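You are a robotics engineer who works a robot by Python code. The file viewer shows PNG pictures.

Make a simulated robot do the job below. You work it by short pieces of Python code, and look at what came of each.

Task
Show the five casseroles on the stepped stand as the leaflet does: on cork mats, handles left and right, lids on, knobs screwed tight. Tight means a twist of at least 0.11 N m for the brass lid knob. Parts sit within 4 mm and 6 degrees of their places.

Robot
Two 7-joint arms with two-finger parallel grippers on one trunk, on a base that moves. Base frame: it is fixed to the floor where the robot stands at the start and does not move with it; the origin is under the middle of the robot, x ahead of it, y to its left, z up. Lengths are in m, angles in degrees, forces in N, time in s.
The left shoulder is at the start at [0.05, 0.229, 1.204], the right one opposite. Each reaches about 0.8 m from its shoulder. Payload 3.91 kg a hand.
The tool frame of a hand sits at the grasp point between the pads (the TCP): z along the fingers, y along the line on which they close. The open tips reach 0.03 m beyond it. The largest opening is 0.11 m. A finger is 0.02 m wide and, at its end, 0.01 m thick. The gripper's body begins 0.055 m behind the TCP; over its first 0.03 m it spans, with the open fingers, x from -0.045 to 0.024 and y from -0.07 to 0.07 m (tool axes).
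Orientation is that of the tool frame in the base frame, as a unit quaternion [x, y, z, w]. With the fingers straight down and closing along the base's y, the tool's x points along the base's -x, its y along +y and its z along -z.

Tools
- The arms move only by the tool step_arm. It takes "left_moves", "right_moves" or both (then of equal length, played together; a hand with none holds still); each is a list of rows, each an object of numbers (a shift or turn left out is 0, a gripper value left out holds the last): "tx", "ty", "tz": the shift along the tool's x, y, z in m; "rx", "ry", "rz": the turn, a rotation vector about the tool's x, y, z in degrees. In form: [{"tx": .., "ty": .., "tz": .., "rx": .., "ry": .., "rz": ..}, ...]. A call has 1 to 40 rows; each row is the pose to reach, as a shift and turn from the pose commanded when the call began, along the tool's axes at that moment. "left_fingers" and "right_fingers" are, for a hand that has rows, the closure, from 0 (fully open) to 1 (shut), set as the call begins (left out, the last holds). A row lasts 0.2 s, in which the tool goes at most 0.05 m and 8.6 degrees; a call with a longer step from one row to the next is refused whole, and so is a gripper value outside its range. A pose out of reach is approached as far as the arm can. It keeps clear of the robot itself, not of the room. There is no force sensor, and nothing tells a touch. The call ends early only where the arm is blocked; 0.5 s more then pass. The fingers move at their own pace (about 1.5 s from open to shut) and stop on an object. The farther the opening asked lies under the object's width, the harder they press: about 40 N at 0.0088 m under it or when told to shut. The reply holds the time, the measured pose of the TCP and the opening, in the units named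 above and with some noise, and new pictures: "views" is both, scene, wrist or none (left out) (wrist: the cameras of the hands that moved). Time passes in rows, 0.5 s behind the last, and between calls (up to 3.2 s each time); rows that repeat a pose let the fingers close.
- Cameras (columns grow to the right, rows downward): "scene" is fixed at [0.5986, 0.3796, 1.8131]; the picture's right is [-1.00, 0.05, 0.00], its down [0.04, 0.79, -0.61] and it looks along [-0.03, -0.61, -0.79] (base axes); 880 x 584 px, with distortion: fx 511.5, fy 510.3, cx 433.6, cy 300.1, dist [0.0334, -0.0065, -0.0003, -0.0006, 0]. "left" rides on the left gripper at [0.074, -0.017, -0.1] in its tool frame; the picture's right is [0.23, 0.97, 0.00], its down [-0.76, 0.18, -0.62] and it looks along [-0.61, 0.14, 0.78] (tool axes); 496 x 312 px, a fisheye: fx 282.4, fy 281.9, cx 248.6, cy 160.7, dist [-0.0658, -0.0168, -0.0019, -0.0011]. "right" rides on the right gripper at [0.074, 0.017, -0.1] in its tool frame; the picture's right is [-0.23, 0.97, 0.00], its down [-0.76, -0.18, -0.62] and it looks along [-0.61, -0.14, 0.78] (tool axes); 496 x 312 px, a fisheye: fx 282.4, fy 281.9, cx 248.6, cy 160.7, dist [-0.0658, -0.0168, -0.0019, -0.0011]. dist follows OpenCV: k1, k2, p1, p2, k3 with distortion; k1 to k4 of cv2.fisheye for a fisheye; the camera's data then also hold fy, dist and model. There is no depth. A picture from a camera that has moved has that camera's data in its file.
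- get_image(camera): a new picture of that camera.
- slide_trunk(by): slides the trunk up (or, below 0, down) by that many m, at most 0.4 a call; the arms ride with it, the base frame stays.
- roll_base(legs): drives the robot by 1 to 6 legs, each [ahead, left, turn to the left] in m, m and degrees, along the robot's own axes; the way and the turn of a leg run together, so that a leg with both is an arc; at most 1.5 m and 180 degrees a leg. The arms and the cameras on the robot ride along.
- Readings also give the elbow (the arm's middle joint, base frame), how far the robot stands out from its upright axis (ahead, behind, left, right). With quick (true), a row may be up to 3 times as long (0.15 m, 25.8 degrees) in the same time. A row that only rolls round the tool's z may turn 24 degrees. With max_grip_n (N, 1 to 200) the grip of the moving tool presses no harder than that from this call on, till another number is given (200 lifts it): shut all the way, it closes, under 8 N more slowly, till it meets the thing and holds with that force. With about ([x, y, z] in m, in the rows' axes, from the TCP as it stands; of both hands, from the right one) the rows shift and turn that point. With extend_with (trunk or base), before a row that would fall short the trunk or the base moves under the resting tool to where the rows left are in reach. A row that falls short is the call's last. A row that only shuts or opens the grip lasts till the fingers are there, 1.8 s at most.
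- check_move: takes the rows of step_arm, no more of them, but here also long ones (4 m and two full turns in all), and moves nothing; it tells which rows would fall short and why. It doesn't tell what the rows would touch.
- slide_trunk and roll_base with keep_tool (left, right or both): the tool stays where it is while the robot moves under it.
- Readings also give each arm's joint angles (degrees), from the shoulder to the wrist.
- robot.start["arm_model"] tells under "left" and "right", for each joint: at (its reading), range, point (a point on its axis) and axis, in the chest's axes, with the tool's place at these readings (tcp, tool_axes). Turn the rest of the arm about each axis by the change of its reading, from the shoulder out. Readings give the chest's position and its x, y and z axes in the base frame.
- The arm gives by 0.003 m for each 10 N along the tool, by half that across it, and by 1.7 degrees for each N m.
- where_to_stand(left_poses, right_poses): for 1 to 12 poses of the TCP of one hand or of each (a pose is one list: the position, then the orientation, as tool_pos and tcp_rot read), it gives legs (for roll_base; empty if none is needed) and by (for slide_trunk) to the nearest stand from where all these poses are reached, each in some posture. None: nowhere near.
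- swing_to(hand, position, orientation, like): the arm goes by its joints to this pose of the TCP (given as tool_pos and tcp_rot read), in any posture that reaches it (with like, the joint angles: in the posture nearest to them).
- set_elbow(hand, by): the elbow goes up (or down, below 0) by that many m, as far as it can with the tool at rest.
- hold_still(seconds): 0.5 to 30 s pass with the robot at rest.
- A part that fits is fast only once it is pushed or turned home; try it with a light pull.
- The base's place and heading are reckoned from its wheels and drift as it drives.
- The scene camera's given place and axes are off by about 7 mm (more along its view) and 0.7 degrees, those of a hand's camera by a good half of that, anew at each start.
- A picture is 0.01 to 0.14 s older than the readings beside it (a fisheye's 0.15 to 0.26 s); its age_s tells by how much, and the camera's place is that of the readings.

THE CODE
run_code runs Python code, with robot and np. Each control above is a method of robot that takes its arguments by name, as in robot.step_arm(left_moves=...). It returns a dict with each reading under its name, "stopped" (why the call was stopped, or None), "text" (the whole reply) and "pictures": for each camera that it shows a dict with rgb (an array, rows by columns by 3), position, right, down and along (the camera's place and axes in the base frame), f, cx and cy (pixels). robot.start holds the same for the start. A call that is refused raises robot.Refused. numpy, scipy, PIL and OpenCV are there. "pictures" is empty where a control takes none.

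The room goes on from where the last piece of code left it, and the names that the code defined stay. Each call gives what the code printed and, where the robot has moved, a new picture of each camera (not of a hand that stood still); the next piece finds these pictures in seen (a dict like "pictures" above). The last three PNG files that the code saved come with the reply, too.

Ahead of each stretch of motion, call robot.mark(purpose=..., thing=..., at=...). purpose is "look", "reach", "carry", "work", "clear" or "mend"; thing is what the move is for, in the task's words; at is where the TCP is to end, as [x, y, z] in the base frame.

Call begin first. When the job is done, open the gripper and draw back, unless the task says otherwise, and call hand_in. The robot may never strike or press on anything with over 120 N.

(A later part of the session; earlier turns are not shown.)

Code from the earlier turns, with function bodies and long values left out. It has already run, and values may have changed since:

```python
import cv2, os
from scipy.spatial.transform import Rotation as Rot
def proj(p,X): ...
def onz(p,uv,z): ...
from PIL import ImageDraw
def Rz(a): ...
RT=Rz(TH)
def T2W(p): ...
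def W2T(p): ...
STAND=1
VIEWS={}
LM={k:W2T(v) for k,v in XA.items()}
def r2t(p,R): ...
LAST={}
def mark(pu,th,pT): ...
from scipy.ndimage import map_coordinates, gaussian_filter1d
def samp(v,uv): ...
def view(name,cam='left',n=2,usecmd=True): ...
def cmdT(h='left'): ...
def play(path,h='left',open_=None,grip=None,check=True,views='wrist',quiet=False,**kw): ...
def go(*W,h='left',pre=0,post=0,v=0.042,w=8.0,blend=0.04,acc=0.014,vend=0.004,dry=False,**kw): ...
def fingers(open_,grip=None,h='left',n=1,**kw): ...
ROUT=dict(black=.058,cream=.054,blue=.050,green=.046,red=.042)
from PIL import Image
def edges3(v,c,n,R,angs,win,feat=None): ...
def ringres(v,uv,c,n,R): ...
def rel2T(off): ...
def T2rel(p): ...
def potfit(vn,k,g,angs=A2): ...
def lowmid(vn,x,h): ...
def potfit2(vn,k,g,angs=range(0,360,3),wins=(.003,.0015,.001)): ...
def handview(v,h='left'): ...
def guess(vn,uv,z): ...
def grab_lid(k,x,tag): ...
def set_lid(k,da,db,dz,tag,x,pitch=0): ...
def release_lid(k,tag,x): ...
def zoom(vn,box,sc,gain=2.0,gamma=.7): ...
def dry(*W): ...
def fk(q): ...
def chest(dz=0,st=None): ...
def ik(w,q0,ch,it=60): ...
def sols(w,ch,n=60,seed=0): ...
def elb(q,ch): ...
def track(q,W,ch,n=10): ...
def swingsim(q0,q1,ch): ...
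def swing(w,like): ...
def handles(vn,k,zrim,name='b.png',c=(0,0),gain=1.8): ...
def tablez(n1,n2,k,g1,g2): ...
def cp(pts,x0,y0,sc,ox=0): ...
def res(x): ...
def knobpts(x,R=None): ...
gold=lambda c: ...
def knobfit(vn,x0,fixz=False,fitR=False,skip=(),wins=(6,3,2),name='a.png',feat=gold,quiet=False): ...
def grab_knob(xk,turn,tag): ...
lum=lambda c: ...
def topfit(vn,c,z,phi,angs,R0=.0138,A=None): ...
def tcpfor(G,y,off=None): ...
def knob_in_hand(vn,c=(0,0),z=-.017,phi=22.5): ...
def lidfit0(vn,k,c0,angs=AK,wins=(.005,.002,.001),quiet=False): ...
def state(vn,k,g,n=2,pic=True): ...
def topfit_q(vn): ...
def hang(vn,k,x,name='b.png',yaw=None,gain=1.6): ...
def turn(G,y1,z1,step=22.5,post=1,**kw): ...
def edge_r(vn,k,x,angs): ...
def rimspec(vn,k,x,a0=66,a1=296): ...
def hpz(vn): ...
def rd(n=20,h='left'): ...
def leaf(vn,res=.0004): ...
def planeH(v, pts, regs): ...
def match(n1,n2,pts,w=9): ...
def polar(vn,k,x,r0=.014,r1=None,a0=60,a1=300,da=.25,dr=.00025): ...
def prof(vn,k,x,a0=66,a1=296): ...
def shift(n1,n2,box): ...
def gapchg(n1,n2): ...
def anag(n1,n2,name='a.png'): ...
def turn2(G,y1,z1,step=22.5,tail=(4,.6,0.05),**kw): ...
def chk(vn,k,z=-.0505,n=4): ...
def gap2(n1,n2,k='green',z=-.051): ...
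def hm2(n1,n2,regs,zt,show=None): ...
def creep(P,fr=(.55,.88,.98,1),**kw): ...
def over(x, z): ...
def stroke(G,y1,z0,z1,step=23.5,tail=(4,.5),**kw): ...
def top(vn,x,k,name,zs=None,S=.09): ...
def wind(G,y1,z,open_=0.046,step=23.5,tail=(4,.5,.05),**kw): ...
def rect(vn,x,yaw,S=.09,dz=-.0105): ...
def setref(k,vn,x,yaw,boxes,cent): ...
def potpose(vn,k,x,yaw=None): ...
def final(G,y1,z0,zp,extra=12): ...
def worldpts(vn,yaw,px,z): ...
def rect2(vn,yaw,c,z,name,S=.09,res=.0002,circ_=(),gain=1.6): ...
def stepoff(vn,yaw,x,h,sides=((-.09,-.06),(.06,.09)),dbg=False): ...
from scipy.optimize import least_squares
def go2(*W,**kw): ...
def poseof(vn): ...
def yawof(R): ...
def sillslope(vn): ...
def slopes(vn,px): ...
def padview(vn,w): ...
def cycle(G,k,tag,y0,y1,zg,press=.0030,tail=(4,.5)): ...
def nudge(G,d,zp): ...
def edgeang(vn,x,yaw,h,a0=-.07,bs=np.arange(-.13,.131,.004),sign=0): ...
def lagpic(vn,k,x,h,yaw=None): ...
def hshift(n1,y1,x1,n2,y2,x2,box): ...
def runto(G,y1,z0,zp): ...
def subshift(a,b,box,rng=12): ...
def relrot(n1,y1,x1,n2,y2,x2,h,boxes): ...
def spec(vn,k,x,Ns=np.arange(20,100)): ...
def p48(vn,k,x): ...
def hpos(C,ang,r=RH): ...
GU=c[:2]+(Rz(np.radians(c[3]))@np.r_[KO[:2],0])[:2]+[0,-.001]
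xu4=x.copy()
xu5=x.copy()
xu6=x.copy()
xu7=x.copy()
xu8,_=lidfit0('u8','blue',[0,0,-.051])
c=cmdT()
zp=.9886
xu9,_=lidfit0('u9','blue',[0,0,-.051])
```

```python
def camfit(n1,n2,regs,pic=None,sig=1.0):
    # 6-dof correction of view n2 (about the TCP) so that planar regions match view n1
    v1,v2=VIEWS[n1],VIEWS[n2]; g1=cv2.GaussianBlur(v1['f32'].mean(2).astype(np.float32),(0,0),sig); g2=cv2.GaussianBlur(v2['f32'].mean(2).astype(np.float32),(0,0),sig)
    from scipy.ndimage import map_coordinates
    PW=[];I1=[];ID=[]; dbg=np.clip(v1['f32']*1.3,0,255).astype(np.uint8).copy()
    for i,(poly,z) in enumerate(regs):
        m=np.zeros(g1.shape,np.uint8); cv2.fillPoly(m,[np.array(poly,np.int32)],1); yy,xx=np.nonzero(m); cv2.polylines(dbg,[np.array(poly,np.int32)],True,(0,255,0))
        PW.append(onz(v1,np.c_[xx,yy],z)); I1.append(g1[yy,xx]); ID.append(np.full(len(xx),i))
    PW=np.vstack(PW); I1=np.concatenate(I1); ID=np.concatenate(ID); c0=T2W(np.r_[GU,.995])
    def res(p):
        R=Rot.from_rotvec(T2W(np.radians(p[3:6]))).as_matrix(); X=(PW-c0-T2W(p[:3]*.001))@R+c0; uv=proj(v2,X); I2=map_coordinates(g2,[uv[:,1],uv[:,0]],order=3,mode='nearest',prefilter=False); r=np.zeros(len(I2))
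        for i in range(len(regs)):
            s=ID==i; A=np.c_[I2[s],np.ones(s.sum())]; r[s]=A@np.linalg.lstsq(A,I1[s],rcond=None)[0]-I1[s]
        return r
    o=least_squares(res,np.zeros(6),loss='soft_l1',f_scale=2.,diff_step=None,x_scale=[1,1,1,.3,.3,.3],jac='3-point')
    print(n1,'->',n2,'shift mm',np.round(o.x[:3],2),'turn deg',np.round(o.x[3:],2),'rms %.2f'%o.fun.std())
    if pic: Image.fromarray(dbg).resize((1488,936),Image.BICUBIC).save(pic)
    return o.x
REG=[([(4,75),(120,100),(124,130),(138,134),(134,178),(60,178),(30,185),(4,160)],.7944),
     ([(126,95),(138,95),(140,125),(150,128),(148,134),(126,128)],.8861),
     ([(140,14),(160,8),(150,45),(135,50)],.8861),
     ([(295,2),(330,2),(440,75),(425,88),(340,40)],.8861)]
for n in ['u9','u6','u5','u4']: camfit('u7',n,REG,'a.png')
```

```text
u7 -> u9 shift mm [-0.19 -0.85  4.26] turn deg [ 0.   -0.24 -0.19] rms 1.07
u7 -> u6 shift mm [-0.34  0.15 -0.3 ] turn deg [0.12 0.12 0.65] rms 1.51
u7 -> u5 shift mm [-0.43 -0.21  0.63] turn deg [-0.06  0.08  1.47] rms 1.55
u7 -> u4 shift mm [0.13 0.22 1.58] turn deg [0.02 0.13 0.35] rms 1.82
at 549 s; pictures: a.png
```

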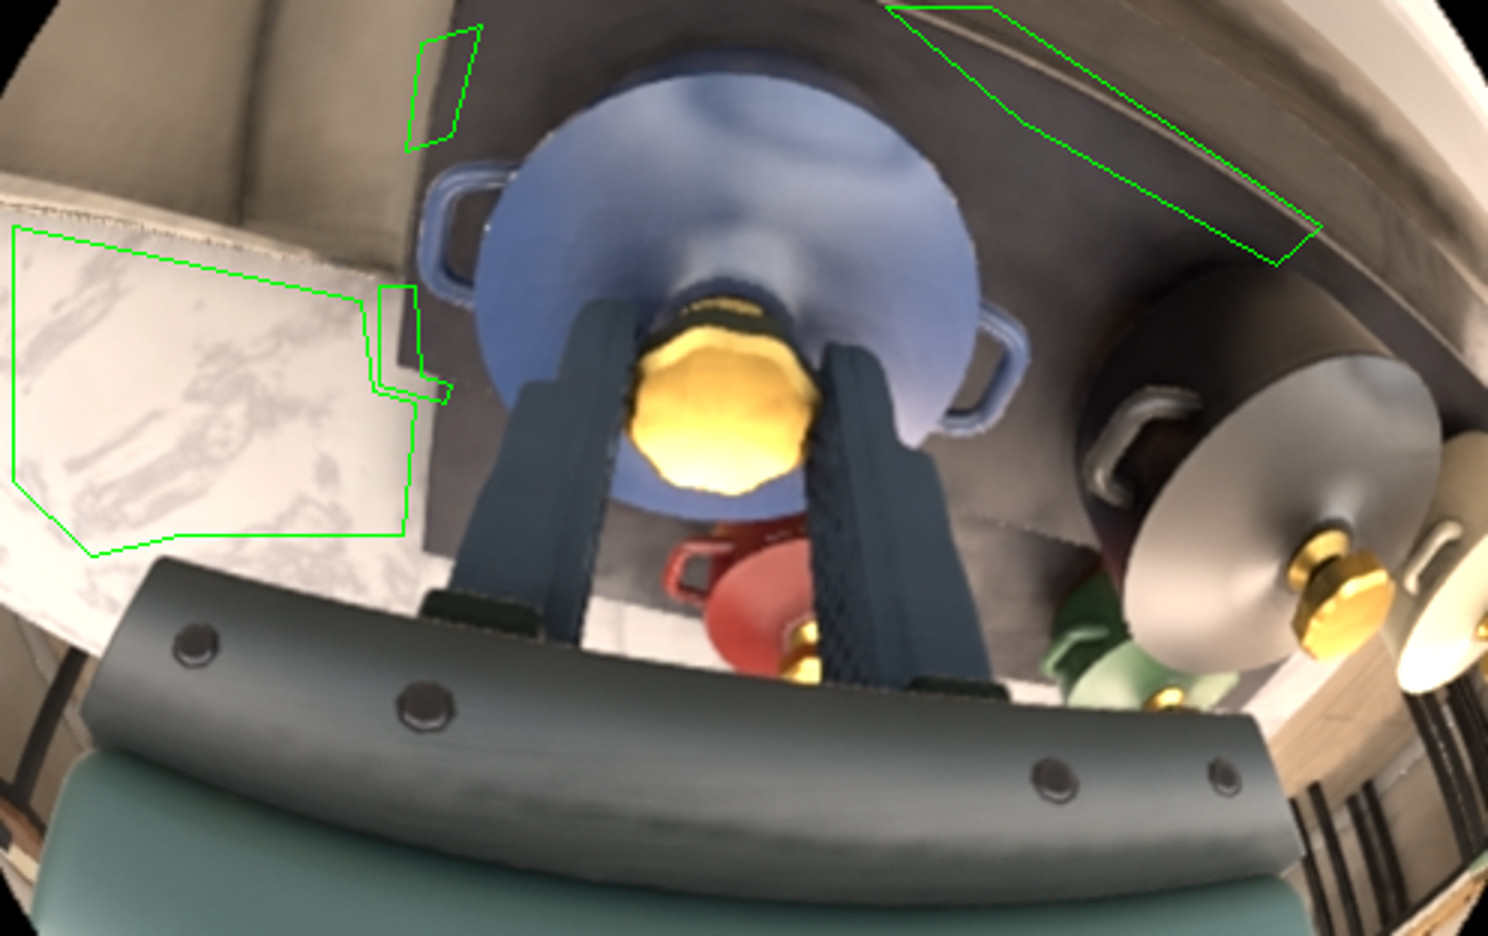

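```python
camfit('u7','u8',REG)
nudge(GU,8,.9886)
view('u10',n=6); xu10,_=lidfit0('u10','blue',[0,0,-.051]); print(topfit_q('u10')); potpose('u10','blue',xu10); lagpic('u10','blue',xu10,.061)
p48('u10','blue',xu10); rd(1); camfit('u9','u10',REG); top('u10',xu10,'blue','b.png')
```

```text
u7 -> u8 shift mm [ 0.15 -1.09 -1.41] turn deg [0.07 0.04 0.25] rms 4.44
t 550.0 stop None | meas [ 0.9461 -0.1498  0.9969] yaw 177.40 tilt [ 0.38 -0.16] | cmd [   0.9478   -0.1506    0.9886 -183.    ] | d(mm) [-1.7  0.8  8.3] | w 0.0308 
   q [77.4, 69.5, -69.5, 63.0, 82.2, -95.4, -161.7] elbow [ 0.6615 -0.0599  1.16  ] chest z 1.1811
u10 blue centre [ 0.0005  0.     -0.0509] n 76 med 0.00006
[ 0.0003  0.0001 -0.0169 22.1192]
   pot angle -3.8  centre from lid (mm) [-0.3 -0.3] lid [ 0.9473 -0.1506] pot [ 0.947  -0.1509] q [0.77 0.94]
   picture turned by (back, front edge): -0.70 n13 | -1.16 n13 edges at [ 0.0675 -0.0708]
   rim facets: amp 23 phase -53
   rd: d(mm,deg) [-0.18 -0.11  9.67  0.36] sd [0. 0. 0. 0.]
u9 -> u10 shift mm [  7.91  -2.77 -11.4 ] turn deg [2.14 6.06 0.55] rms 8.22
at 550 s; pictures: scene, left, b.png
```

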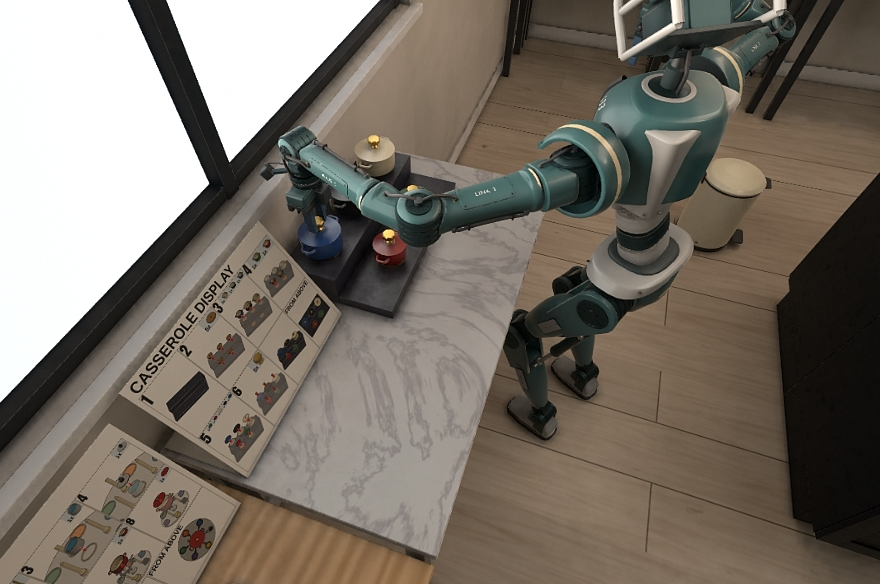

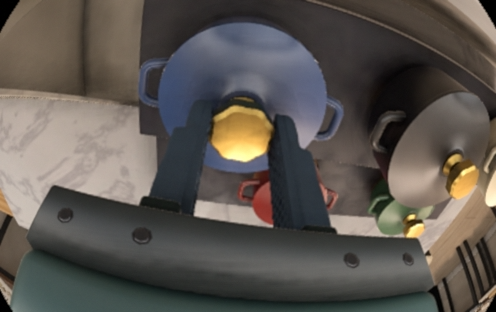

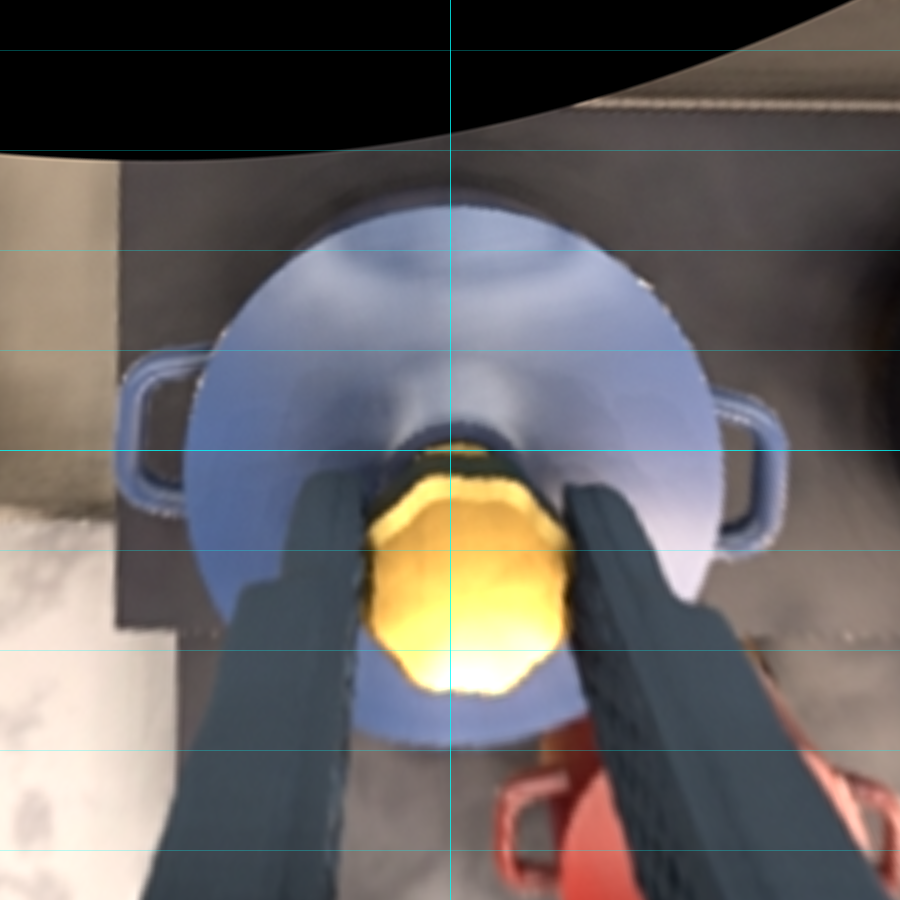

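```python
mark('clear','brass lid knob',np.r_[GU,1.06])
play(np.array([np.r_[GU,z,-183,0] for z in (.9900,.9935,.9953,.9956)]),open_=.056)
view('u11',n=6); xu11,_=lidfit0('u11','blue',[0,0,-.051]); potpose('u11','blue',xu11); lagpic('u11','blue',xu11,.061)
REG2=[([(4,98),(120,108),(132,112),(132,142),(142,146),(128,182),(60,180),(30,195),(4,180)],.7944),
     ([(134,112),(146,112),(146,130),(156,132),(154,140),(134,138)],.8861),
     ([(136,14),(152,14),(150,50),(136,52)],.8861),
     ([(320,2),(360,2),(470,65),(455,78),(370,35)],.8861)]
camfit('u10','u11',REG2,'a.png'); top('u11',xu11,'blue','b.png')
```

```text
t 551.1 stop None | meas [ 0.9471 -0.15    0.9991] yaw 177.04 tilt [0.07 0.25] | cmd [   0.9478   -0.1506    0.9956 -183.    ] | d(mm) [-0.6  0.6  3.5] | w 0.0558 
   q [77.6, 69.4, -69.5, 63.1, 81.9, -96.0, -161.9] elbow [ 0.6615 -0.0599  1.16  ] chest z 1.1804
u11 blue centre [ 0.001  -0.0003 -0.0502] n 63 med 0.00012
   pot angle -3.8  centre from lid (mm) [-0.3 -0.2] lid [ 0.9468 -0.1502] pot [ 0.9465 -0.1504] q [0.7  0.86]
   picture turned by (back, front edge): -0.08 n13 | -2.07 n13 edges at [ 0.0682 -0.0676]
u10 -> u11 shift mm [13.13  9.39 -5.75] turn deg [-4.58  8.14  0.19] rms 8.49
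at 551 s; pictures: scene, left, a.png, b.png
```

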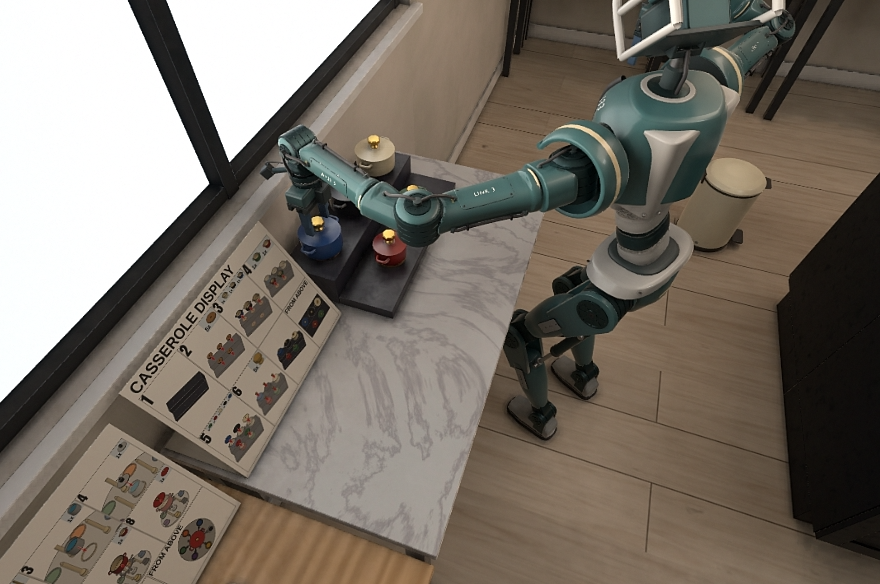

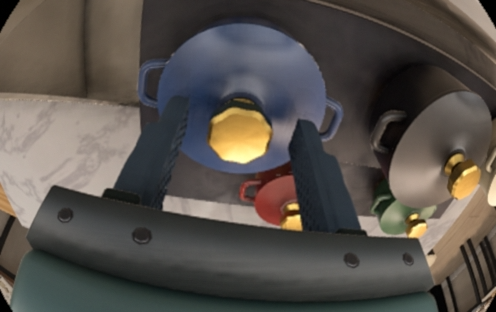

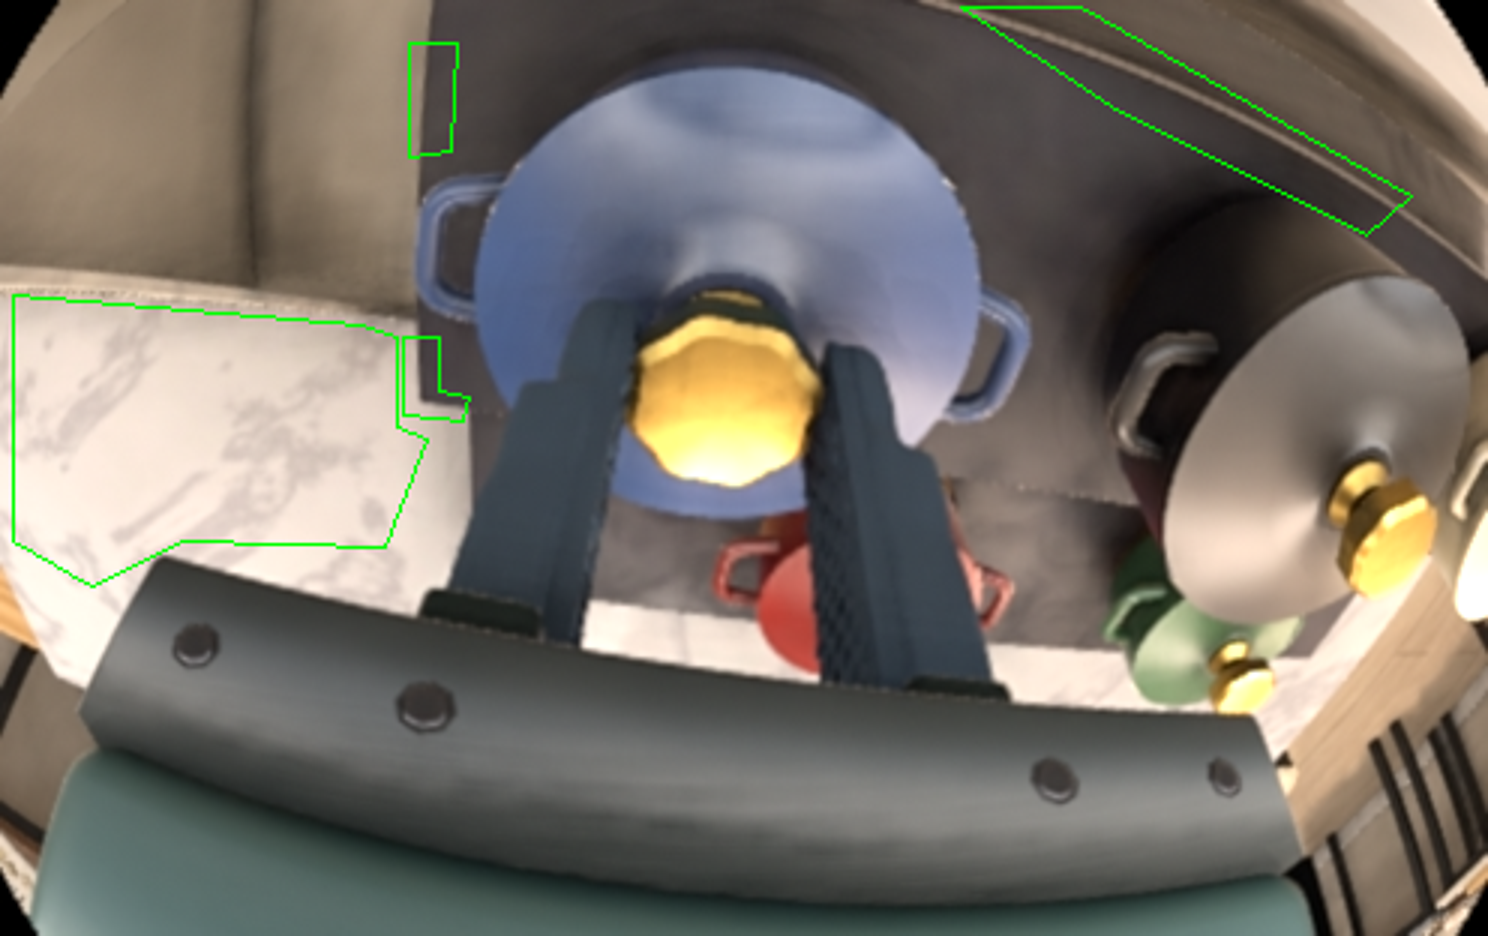

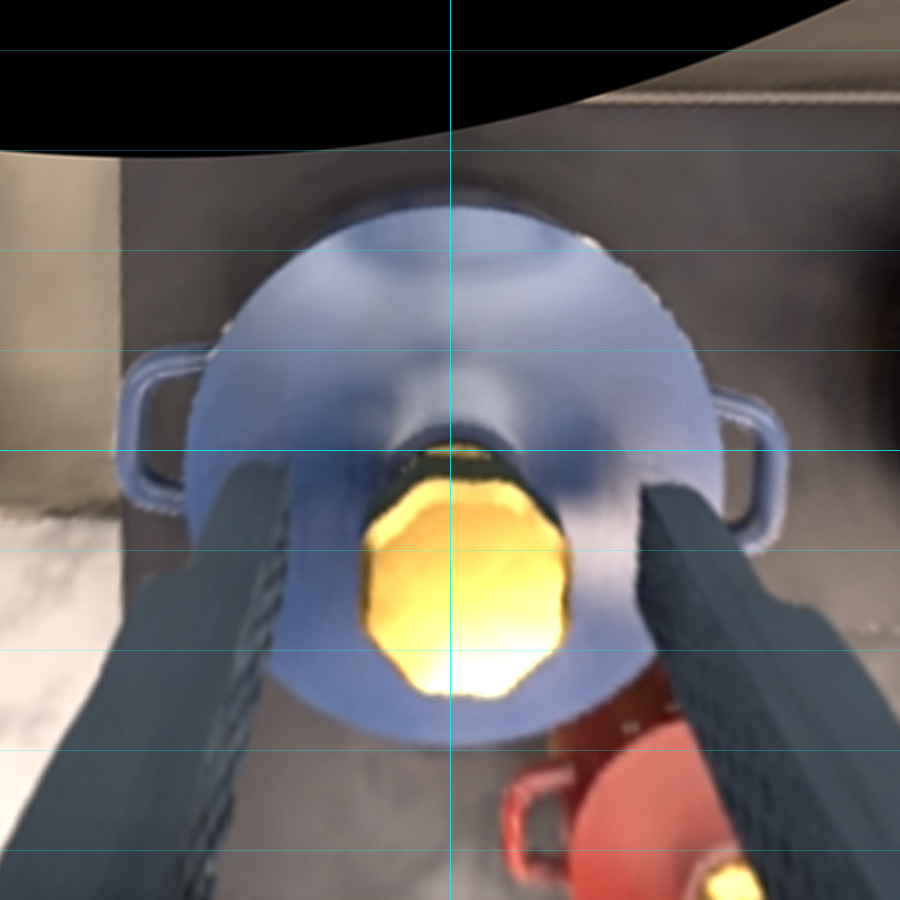

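```python
REG3=[([(4,98),(110,108),(122,112),(122,135),(108,175),(60,178),(30,190),(4,175)],.7944),
     ([(136,14),(152,14),(150,50),(136,52)],.8861),
     ([(133,110),(144,110),(142,122),(133,122)],.8861),
     ([(335,4),(360,4),(470,65),(455,78),(370,35)],.8861)]
def camfit2(n1,n2,regs,p0):
    v2=VIEWS[n2]; v=dict(v2); v['position']=v2['position']+T2W(np.array(p0)*.001); VIEWS['_t']=v; return camfit(n1,'_t',regs)
camfit2('u10','u11',REG3,[0,0,-7.5]); 
REG4=[([(4,85),(110,100),(120,104),(120,130),(108,170),(60,175),(30,180),(4,160)],.7944),
     ([(143,20),(158,20),(150,45),(138,48)],.8861),
     ([(126,98),(138,98),(138,118),(126,118)],.8861),
     ([(325,14),(345,10),(440,75),(425,88),(340,40)],.8861)]
camfit2('u9','u10',REG4,[0,0,0]); camfit2('u9','u11',REG4,[0,0,-7.5])
```

```text
u10 -> _t shift mm [ 0.37 -1.14 -0.12] turn deg [ 0.61  0.16 -0.73] rms 1.34
u9 -> _t shift mm [  4.18 -11.16  -0.42] turn deg [4.01 2.72 0.11] rms 6.33
u9 -> _t shift mm [15.59  3.04 -3.67] turn deg [-2.18  9.75  0.12] rms 7.05
at 551 s; pictures: none, as the robot has not moved
```

```python
c=cmdT(); P=np.array([.79,-.315,1.085,0]); 
W=[np.r_[c[:2],1.04,c[3]+12],np.array([.90,-.20,1.07,-125]),P]
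pth=go(*W,dry=True,blend=.03,w=8.3,post=1); print(np.round(pth[:,:4],3))
q=np.array(LAST['r']['left_joint angles']); print(track(q,[np.r_[c,0]]+[np.r_[w,0] for w in W],chest()))
```

```text
26 every row is in reach
[[   0.948   -0.151    1.006 -180.263]
 [   0.948   -0.151    1.026 -174.788]
 [   0.943   -0.155    1.043 -166.577]
 [   0.935   -0.164    1.048 -158.365]
 [   0.926   -0.173    1.054 -150.154]
 [   0.918   -0.182    1.059 -141.942]
 [   0.909   -0.191    1.064 -133.731]
 [   0.901   -0.199    1.069 -125.519]
 [   0.893   -0.207    1.071 -117.308]
 [   0.886   -0.215    1.072 -109.096]
 [   0.879   -0.222    1.073 -100.885]
 [   0.872   -0.23     1.074  -92.673]
 [   0.864   -0.237    1.075  -84.462]
 [   0.857   -0.245    1.076  -76.25 ]
 [   0.85    -0.252    1.077  -68.038]
 [   0.843   -0.26     1.078  -59.827]
 [   0.835   -0.268    1.079  -51.615]
 [   0.828   -0.275    1.08   -43.404]
 [   0.821   -0.283    1.081  -35.192]
 [   0.814   -0.29     1.082  -26.981]
 [   0.807   -0.298    1.083  -18.769]
 [   0.799   -0.305    1.084  -10.558]
 [   0.794   -0.311    1.084   -4.301]
 [   0.791   -0.314    1.085   -0.782]
 [   0.79    -0.315    1.085    0.   ]
 [   0.79    -0.315    1.085    0.   ]]
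[  82.5475   69.3465  -63.2469  107.9176   93.6878 -109.6056   67.2601]
at 551 s; pictures: scene
```

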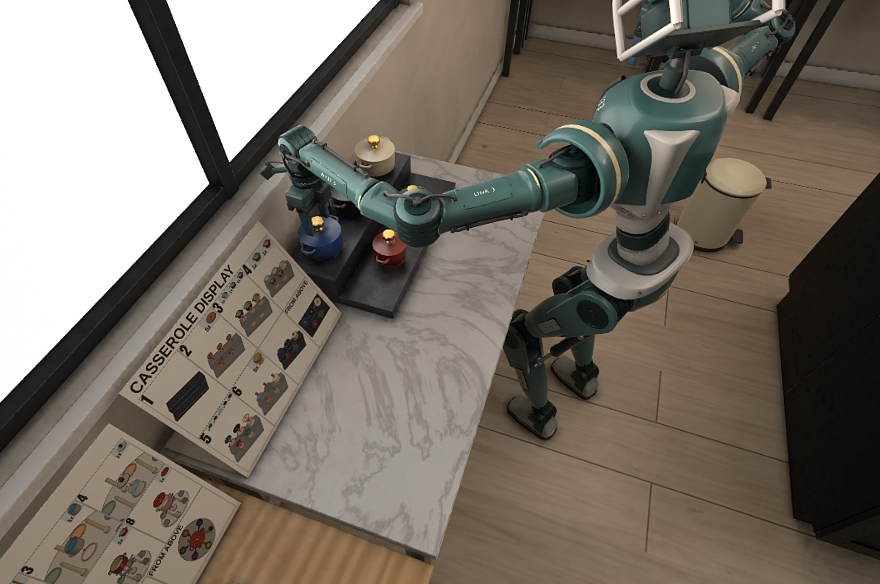

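```python
P=np.array([.815,-.315,1.085,0]); mark('clear','brass lid knob',P)
W=[np.r_[c[:2],1.04,c[3]+12],np.array([.905,-.20,1.07,-125]),P]
go(*W,blend=.03,w=8.3,post=1,open_=.11)
view('f1',n=8); view('sF','scene',n=8)
Image.fromarray(np.clip(VIEWS['f1']['f32']*1.3,0,255).astype(np.uint8)).resize((1488,936),Image.BICUBIC).save('a.png')
```

```text
t 556.6 stop None | meas [ 0.8148 -0.3131  1.0888] yaw -0.04 tilt [-0.05  0.22] | cmd [ 0.815 -0.315  1.085  0.   ] | d(mm) [-0.2  1.9  3.8] | w 0.11 
   q [84.6, 67.0, -65.1, 101.7, 92.0, -110.1, 63.2] elbow [ 0.6724 -0.0725  1.1747] chest z 1.1792
at 557 s; pictures: scene, left, a.png
```

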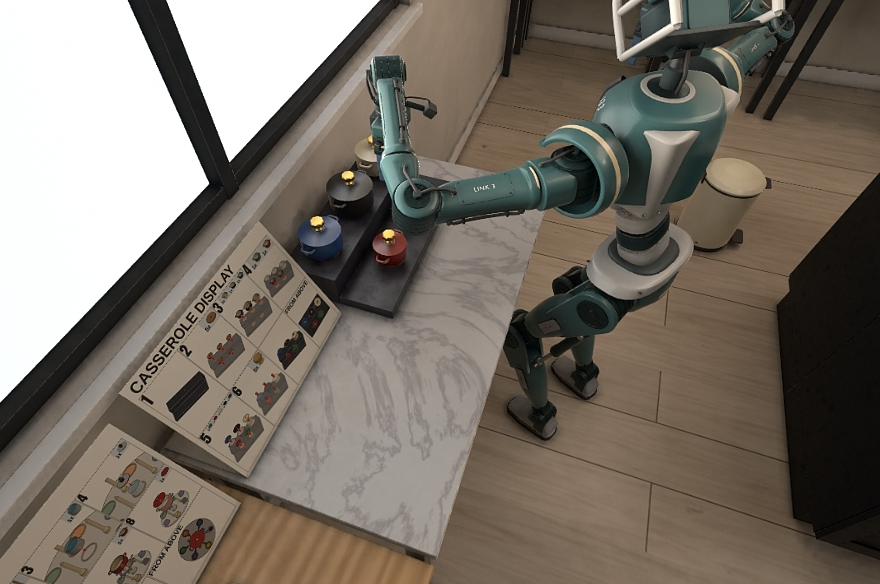

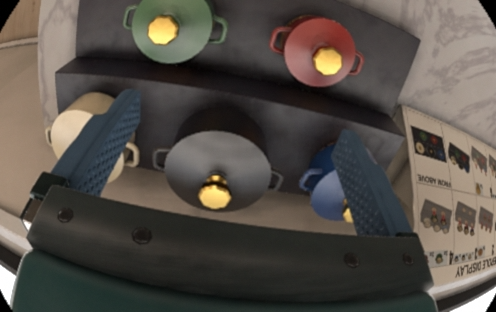

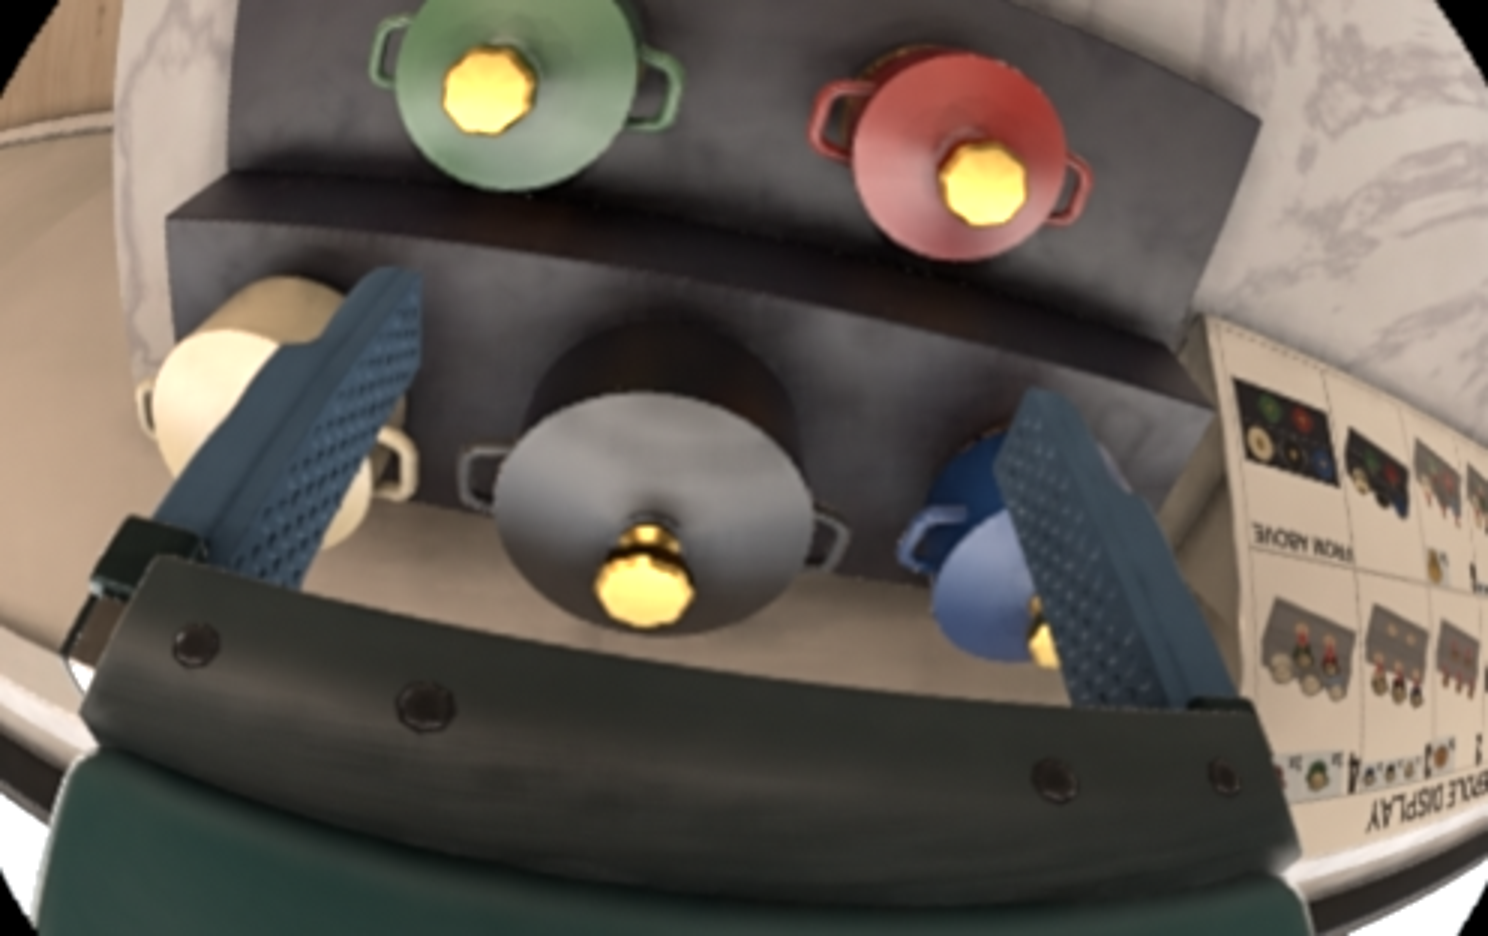

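```python
v=dict(VIEWS['f1']); 
for k in ['standNL','upNL','upNR']: print(k,np.round(proj(v,T2W(LM[k]))*3+1,1))
v['position']=v['position']+T2W([-.0002,.0019,.0027])
for k in ['standNL','upNL','upNR']: print(k,np.round(proj(v,T2W(LM[k]))*3+1,1))
def wrect(v,c,z,S=.09,res=.0002,gain=1.8):
    t=np.arange(S,-S,-res); Aa,Bb=np.meshgrid(t,t,indexing='ij'); P=np.stack([Aa.ravel()+c[0],Bb.ravel()+c[1],0*Aa.ravel()+z],1); uv=proj(v,T2W(P)).astype(np.float32).reshape(len(t),len(t),2)
    return np.clip(cv2.remap(v['f32'].astype(np.float32),uv[...,0],uv[...,1],cv2.INTER_CUBIC)*gain,0,255).astype(np.uint8)
POT={'red':('pinLL',.8263+.0535),'green':('pinLR',.8263+.0572),'black':('pinUM',.8861+.0683),'cream':('pinUR',.8861+.065),'blue':('pinUL',.8861+.061)}
def sheet(v,ks,name,dz=-.0105):
    ims=[]
    for k in ks:
        pin,z=POT[k]; im=Image.fromarray(wrect(v,LM[pin],z+dz,S=.085,res=.00025)); d=ImageDraw.Draw(im,'RGBA'); n=im.size[0]
        d.line([(0,n/2),(n,n/2)],fill=(0,255,255,200)); d.line([(n/2,0),(n/2,n)],fill=(0,255,255,200))
        for s in (-1,1):
            x0=n/2+s*(ROUT[k]+.0176)/.00025; d.line([(x0,n/2-80),(x0,n/2+80)],fill=(255,255,0,200))
        ims.append(np.array(im))
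    Image.fromarray(np.hstack(ims)).save(name)
sheet(v,['red','green'],'a.png'); sheet(v,['black','cream'],'b.png')
# corner close-ups
ims=[]
for k in ['standNL','upNL','upNR']:
    im=Image.fromarray(wrect(v,LM[k],LM[k][2],S=.02,res=.0001)); d=ImageDraw.Draw(im,'RGBA'); n=im.size[0]; d.line([(0,n/2),(n,n/2)],fill=(0,255,255,160)); d.line([(n/2,0),(n/2,n)],fill=(0,255,255,160)); ims.append(np.array(im))
Image.fromarray(np.hstack(ims)).save('c.png')
```

```text
standNL [[1293.   136.2]]
upNL [[1246.9  418.6]]
upNR [[207.4 229.6]]
standNL [[1287.8  133.5]]
upNL [[1242.   415.1]]
upNR [[207.4 227.5]]
at 557 s; pictures: a.png, b.png, c.png
```

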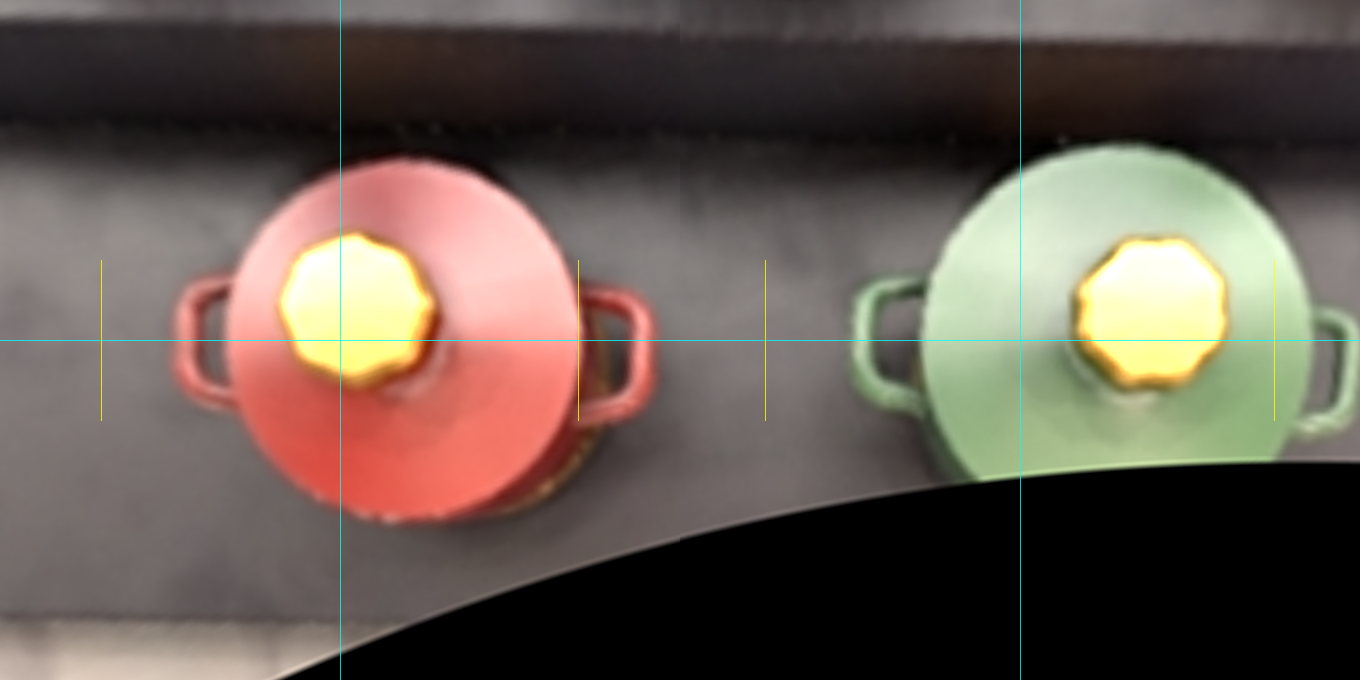

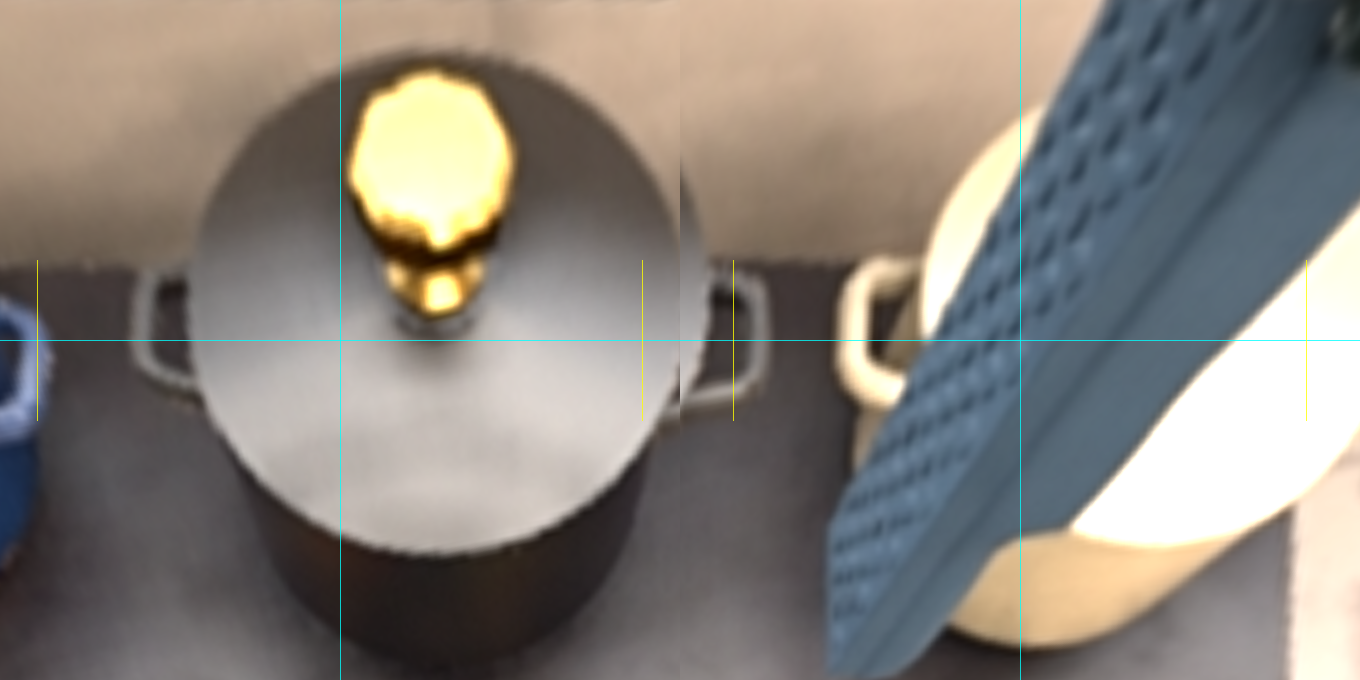

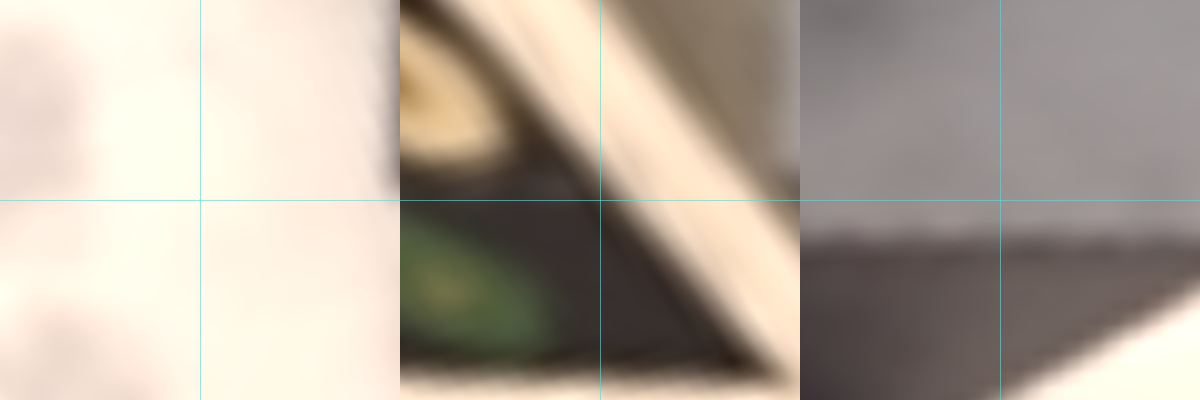

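```python
hv=handview(VIEWS['f1']); cT=cmdT()
def mkcam(p):
    v=dict(hv); R=Rot.from_rotvec(np.radians(p[3:6])).as_matrix()@Rz(np.radians(cT[3])); M=RT@R@RT.T
    v['position']=M@hv['position']+T2W(cT[:3]+p[:3]*.001)
    for k in ('right','down','along'): v[k]=M@hv[k]
    v['f32']=VIEWS['f1']['f32']; return v
p0=np.array([-.2,1.9,2.7,0,0,0]); v=mkcam(p0)
def seg(A,B,t0,t1,n): return np.array([LM[A]+(LM[B]-LM[A])*t for t in np.linspace(t0,t1,n)]) if isinstance(A,str) else np.array([A+(B-A)*t for t in np.linspace(t0,t1,n)])
lowBL=LM['standNL']+[.14,-.0003,0]; lowBR=LM['standNR']+[.14,-.0003,0]; upFL=LM['upNL']+[.1374,-.0003,0]
ED=[(seg('upNL','upNR',.02,.98,60),[1,0,0]),(seg('standNL','standNR',.01,.26,20),[1,0,0]),(seg(LM['standNL'],lowBL,.05,.75,15),[0,1,0]),(seg(LM['standNR'],lowBR,.45,.92,12),[0,1,0]),
    (seg('upNR','upFR',.04,.42,12),[0,1,0]),(seg(LM['upNL'],upFL,.04,.4,10),[0,1,0]),(seg(upFL,LM['upFR'],.22,.33,8),[1,0,0]),(seg(upFL,LM['upFR'],.72,.8,6),[1,0,0])]
p=p0.copy()
for win in (.005,.003,.002):
    v=mkcam(p); OB=[]
    for j,(Ps,n) in enumerate(ED):
        n=np.array(n,float)
        for P in Ps:
            dr=np.linspace(-win-.003,win+.003,161); uv=proj(v,T2W(P+np.outer(dr,n))); col=samp(v,uv)
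            if np.isnan(col).any(): continue
            g=abs(gaussian_filter1d(col.mean(1),.0008/(dr[1]-dr[0]),order=1,mode='nearest')); g=np.where(abs(dr)<=win,g,0); i=np.argmax(g); OB.append((uv[i],P,n,j))
    def f(p):
        v=mkcam(p); return np.r_[[ (W2T(onz(v,u,P[2])[0])-P)@n*1000 for u,P,n,j in OB],(p-p0)*np.array([.2,.2,.2,1.5,1.5,1.])]
    o=least_squares(f,p,loss='cauchy',f_scale=.5); p=o.x
J=np.array([j for *_,j in OB]); print(np.round(p,2),[np.round(np.median(o.fun[:len(OB)][J==j]),2) for j in range(len(ED)) if (J==j).any()])
v=mkcam(p); sheet(v,['red','green'],'a.png'); sheet(v,['black','cream'],'b.png')
for k,an in [('red',range(0,360,4)),('green',range(-110,111,4)),('black',range(0,360,4))]:
    pin,z=POT[k]; x=np.r_[LM[pin][:2],z]; R=ROUT[k]+.0005
    for win in (.004,.002,.001):
        uv=edges3(v,x,[0,0,1],R,an,win); x=least_squares(lambda x:ringres(v,uv,x,[0,0,1],R),x,loss='cauchy',f_scale=.0003,x_scale=.001).x
    print(k,'lid centre from peg (mm)',np.round((x-np.r_[LM[pin][:2],z])*1000,1))
```

```text
[ 1.65  2.89  1.97 -0.18  0.   -0.07] [np.float64(0.03), np.float64(0.02), np.float64(-0.16), np.float64(0.04), np.float64(-0.01), np.float64(0.82), np.float64(-0.17), np.float64(-0.3)]
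red lid centre from peg (mm) [-0.4  2.8 -0.5]
green lid centre from peg (mm) [ 1.4  2.8 -0.2]
black lid centre from peg (mm) [ 0.3  0.6 -1.4]
at 557 s; pictures: a.png, b.png
```

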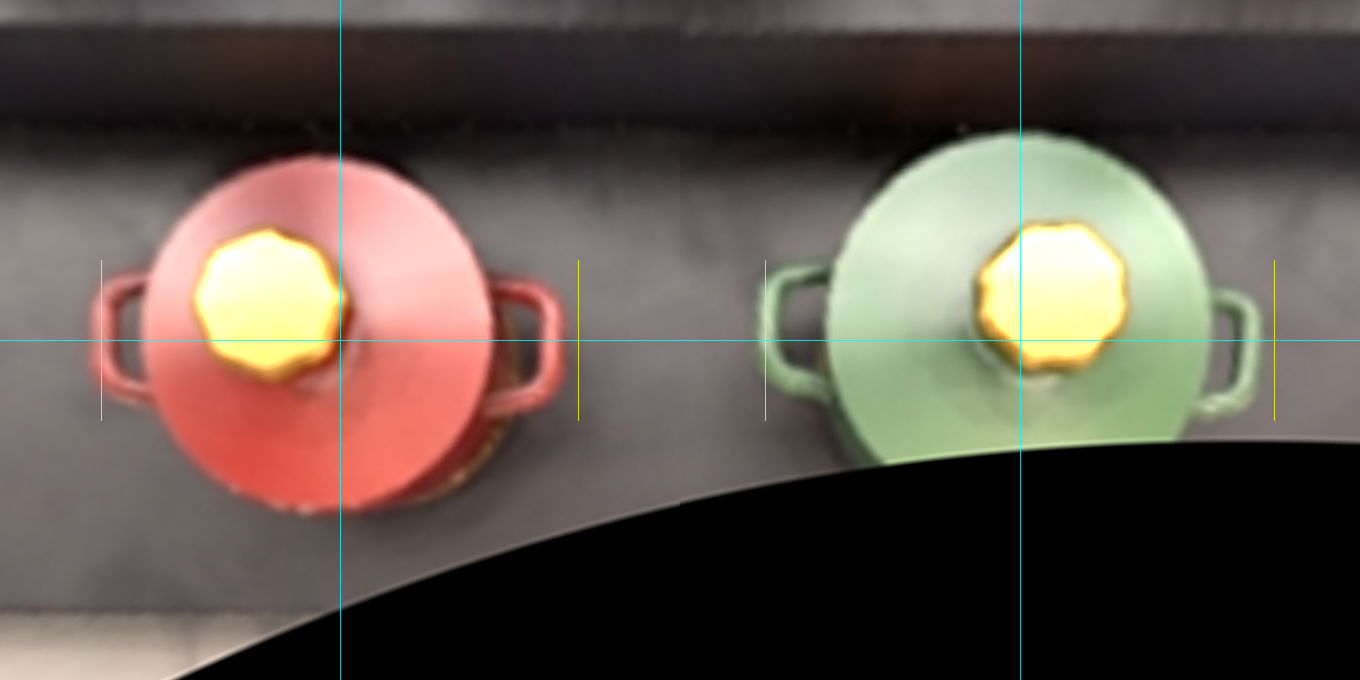

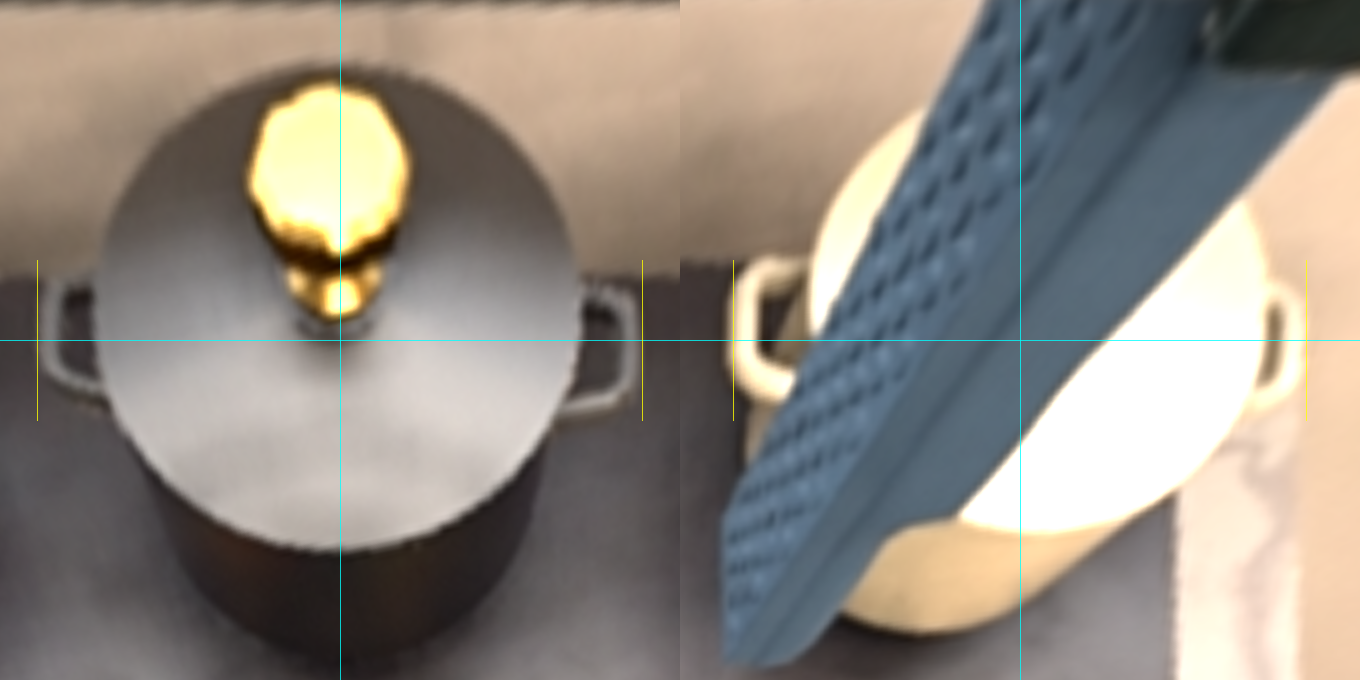

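```python
names=['g32','r19','b1','b7','b11','c1','c10','c13','u1','u11','c18','k1a']
ims=[]
for n in names:
    v_=VIEWS[n]; im=Image.fromarray(np.clip(v_['f32']*1.3,0,255).astype(np.uint8)); d=ImageDraw.Draw(im); p_,y_=poseof(n); d.text((180,295),'%s %s %.0f'%(n,np.round(p_,3),y_),fill=(255,255,0)); ims.append(np.array(im)); print(n,v_['stand'] is STAND or np.allclose(v_['stand'],STAND) if not isinstance(STAND,tuple) else v_['stand'],v_.get('pitch'))
Image.fromarray(np.vstack([np.hstack(ims[i:i+3]) for i in range(0,12,3)])).save('a.png')
```

```text
g32 False None
r19 False None
b1 False None
b7 False None
b11 False None
c1 True None
c10 True None
c13 True None
u1 True None
u11 True None
c18 True None
k1a False None
at 557 s; pictures: a.png
```

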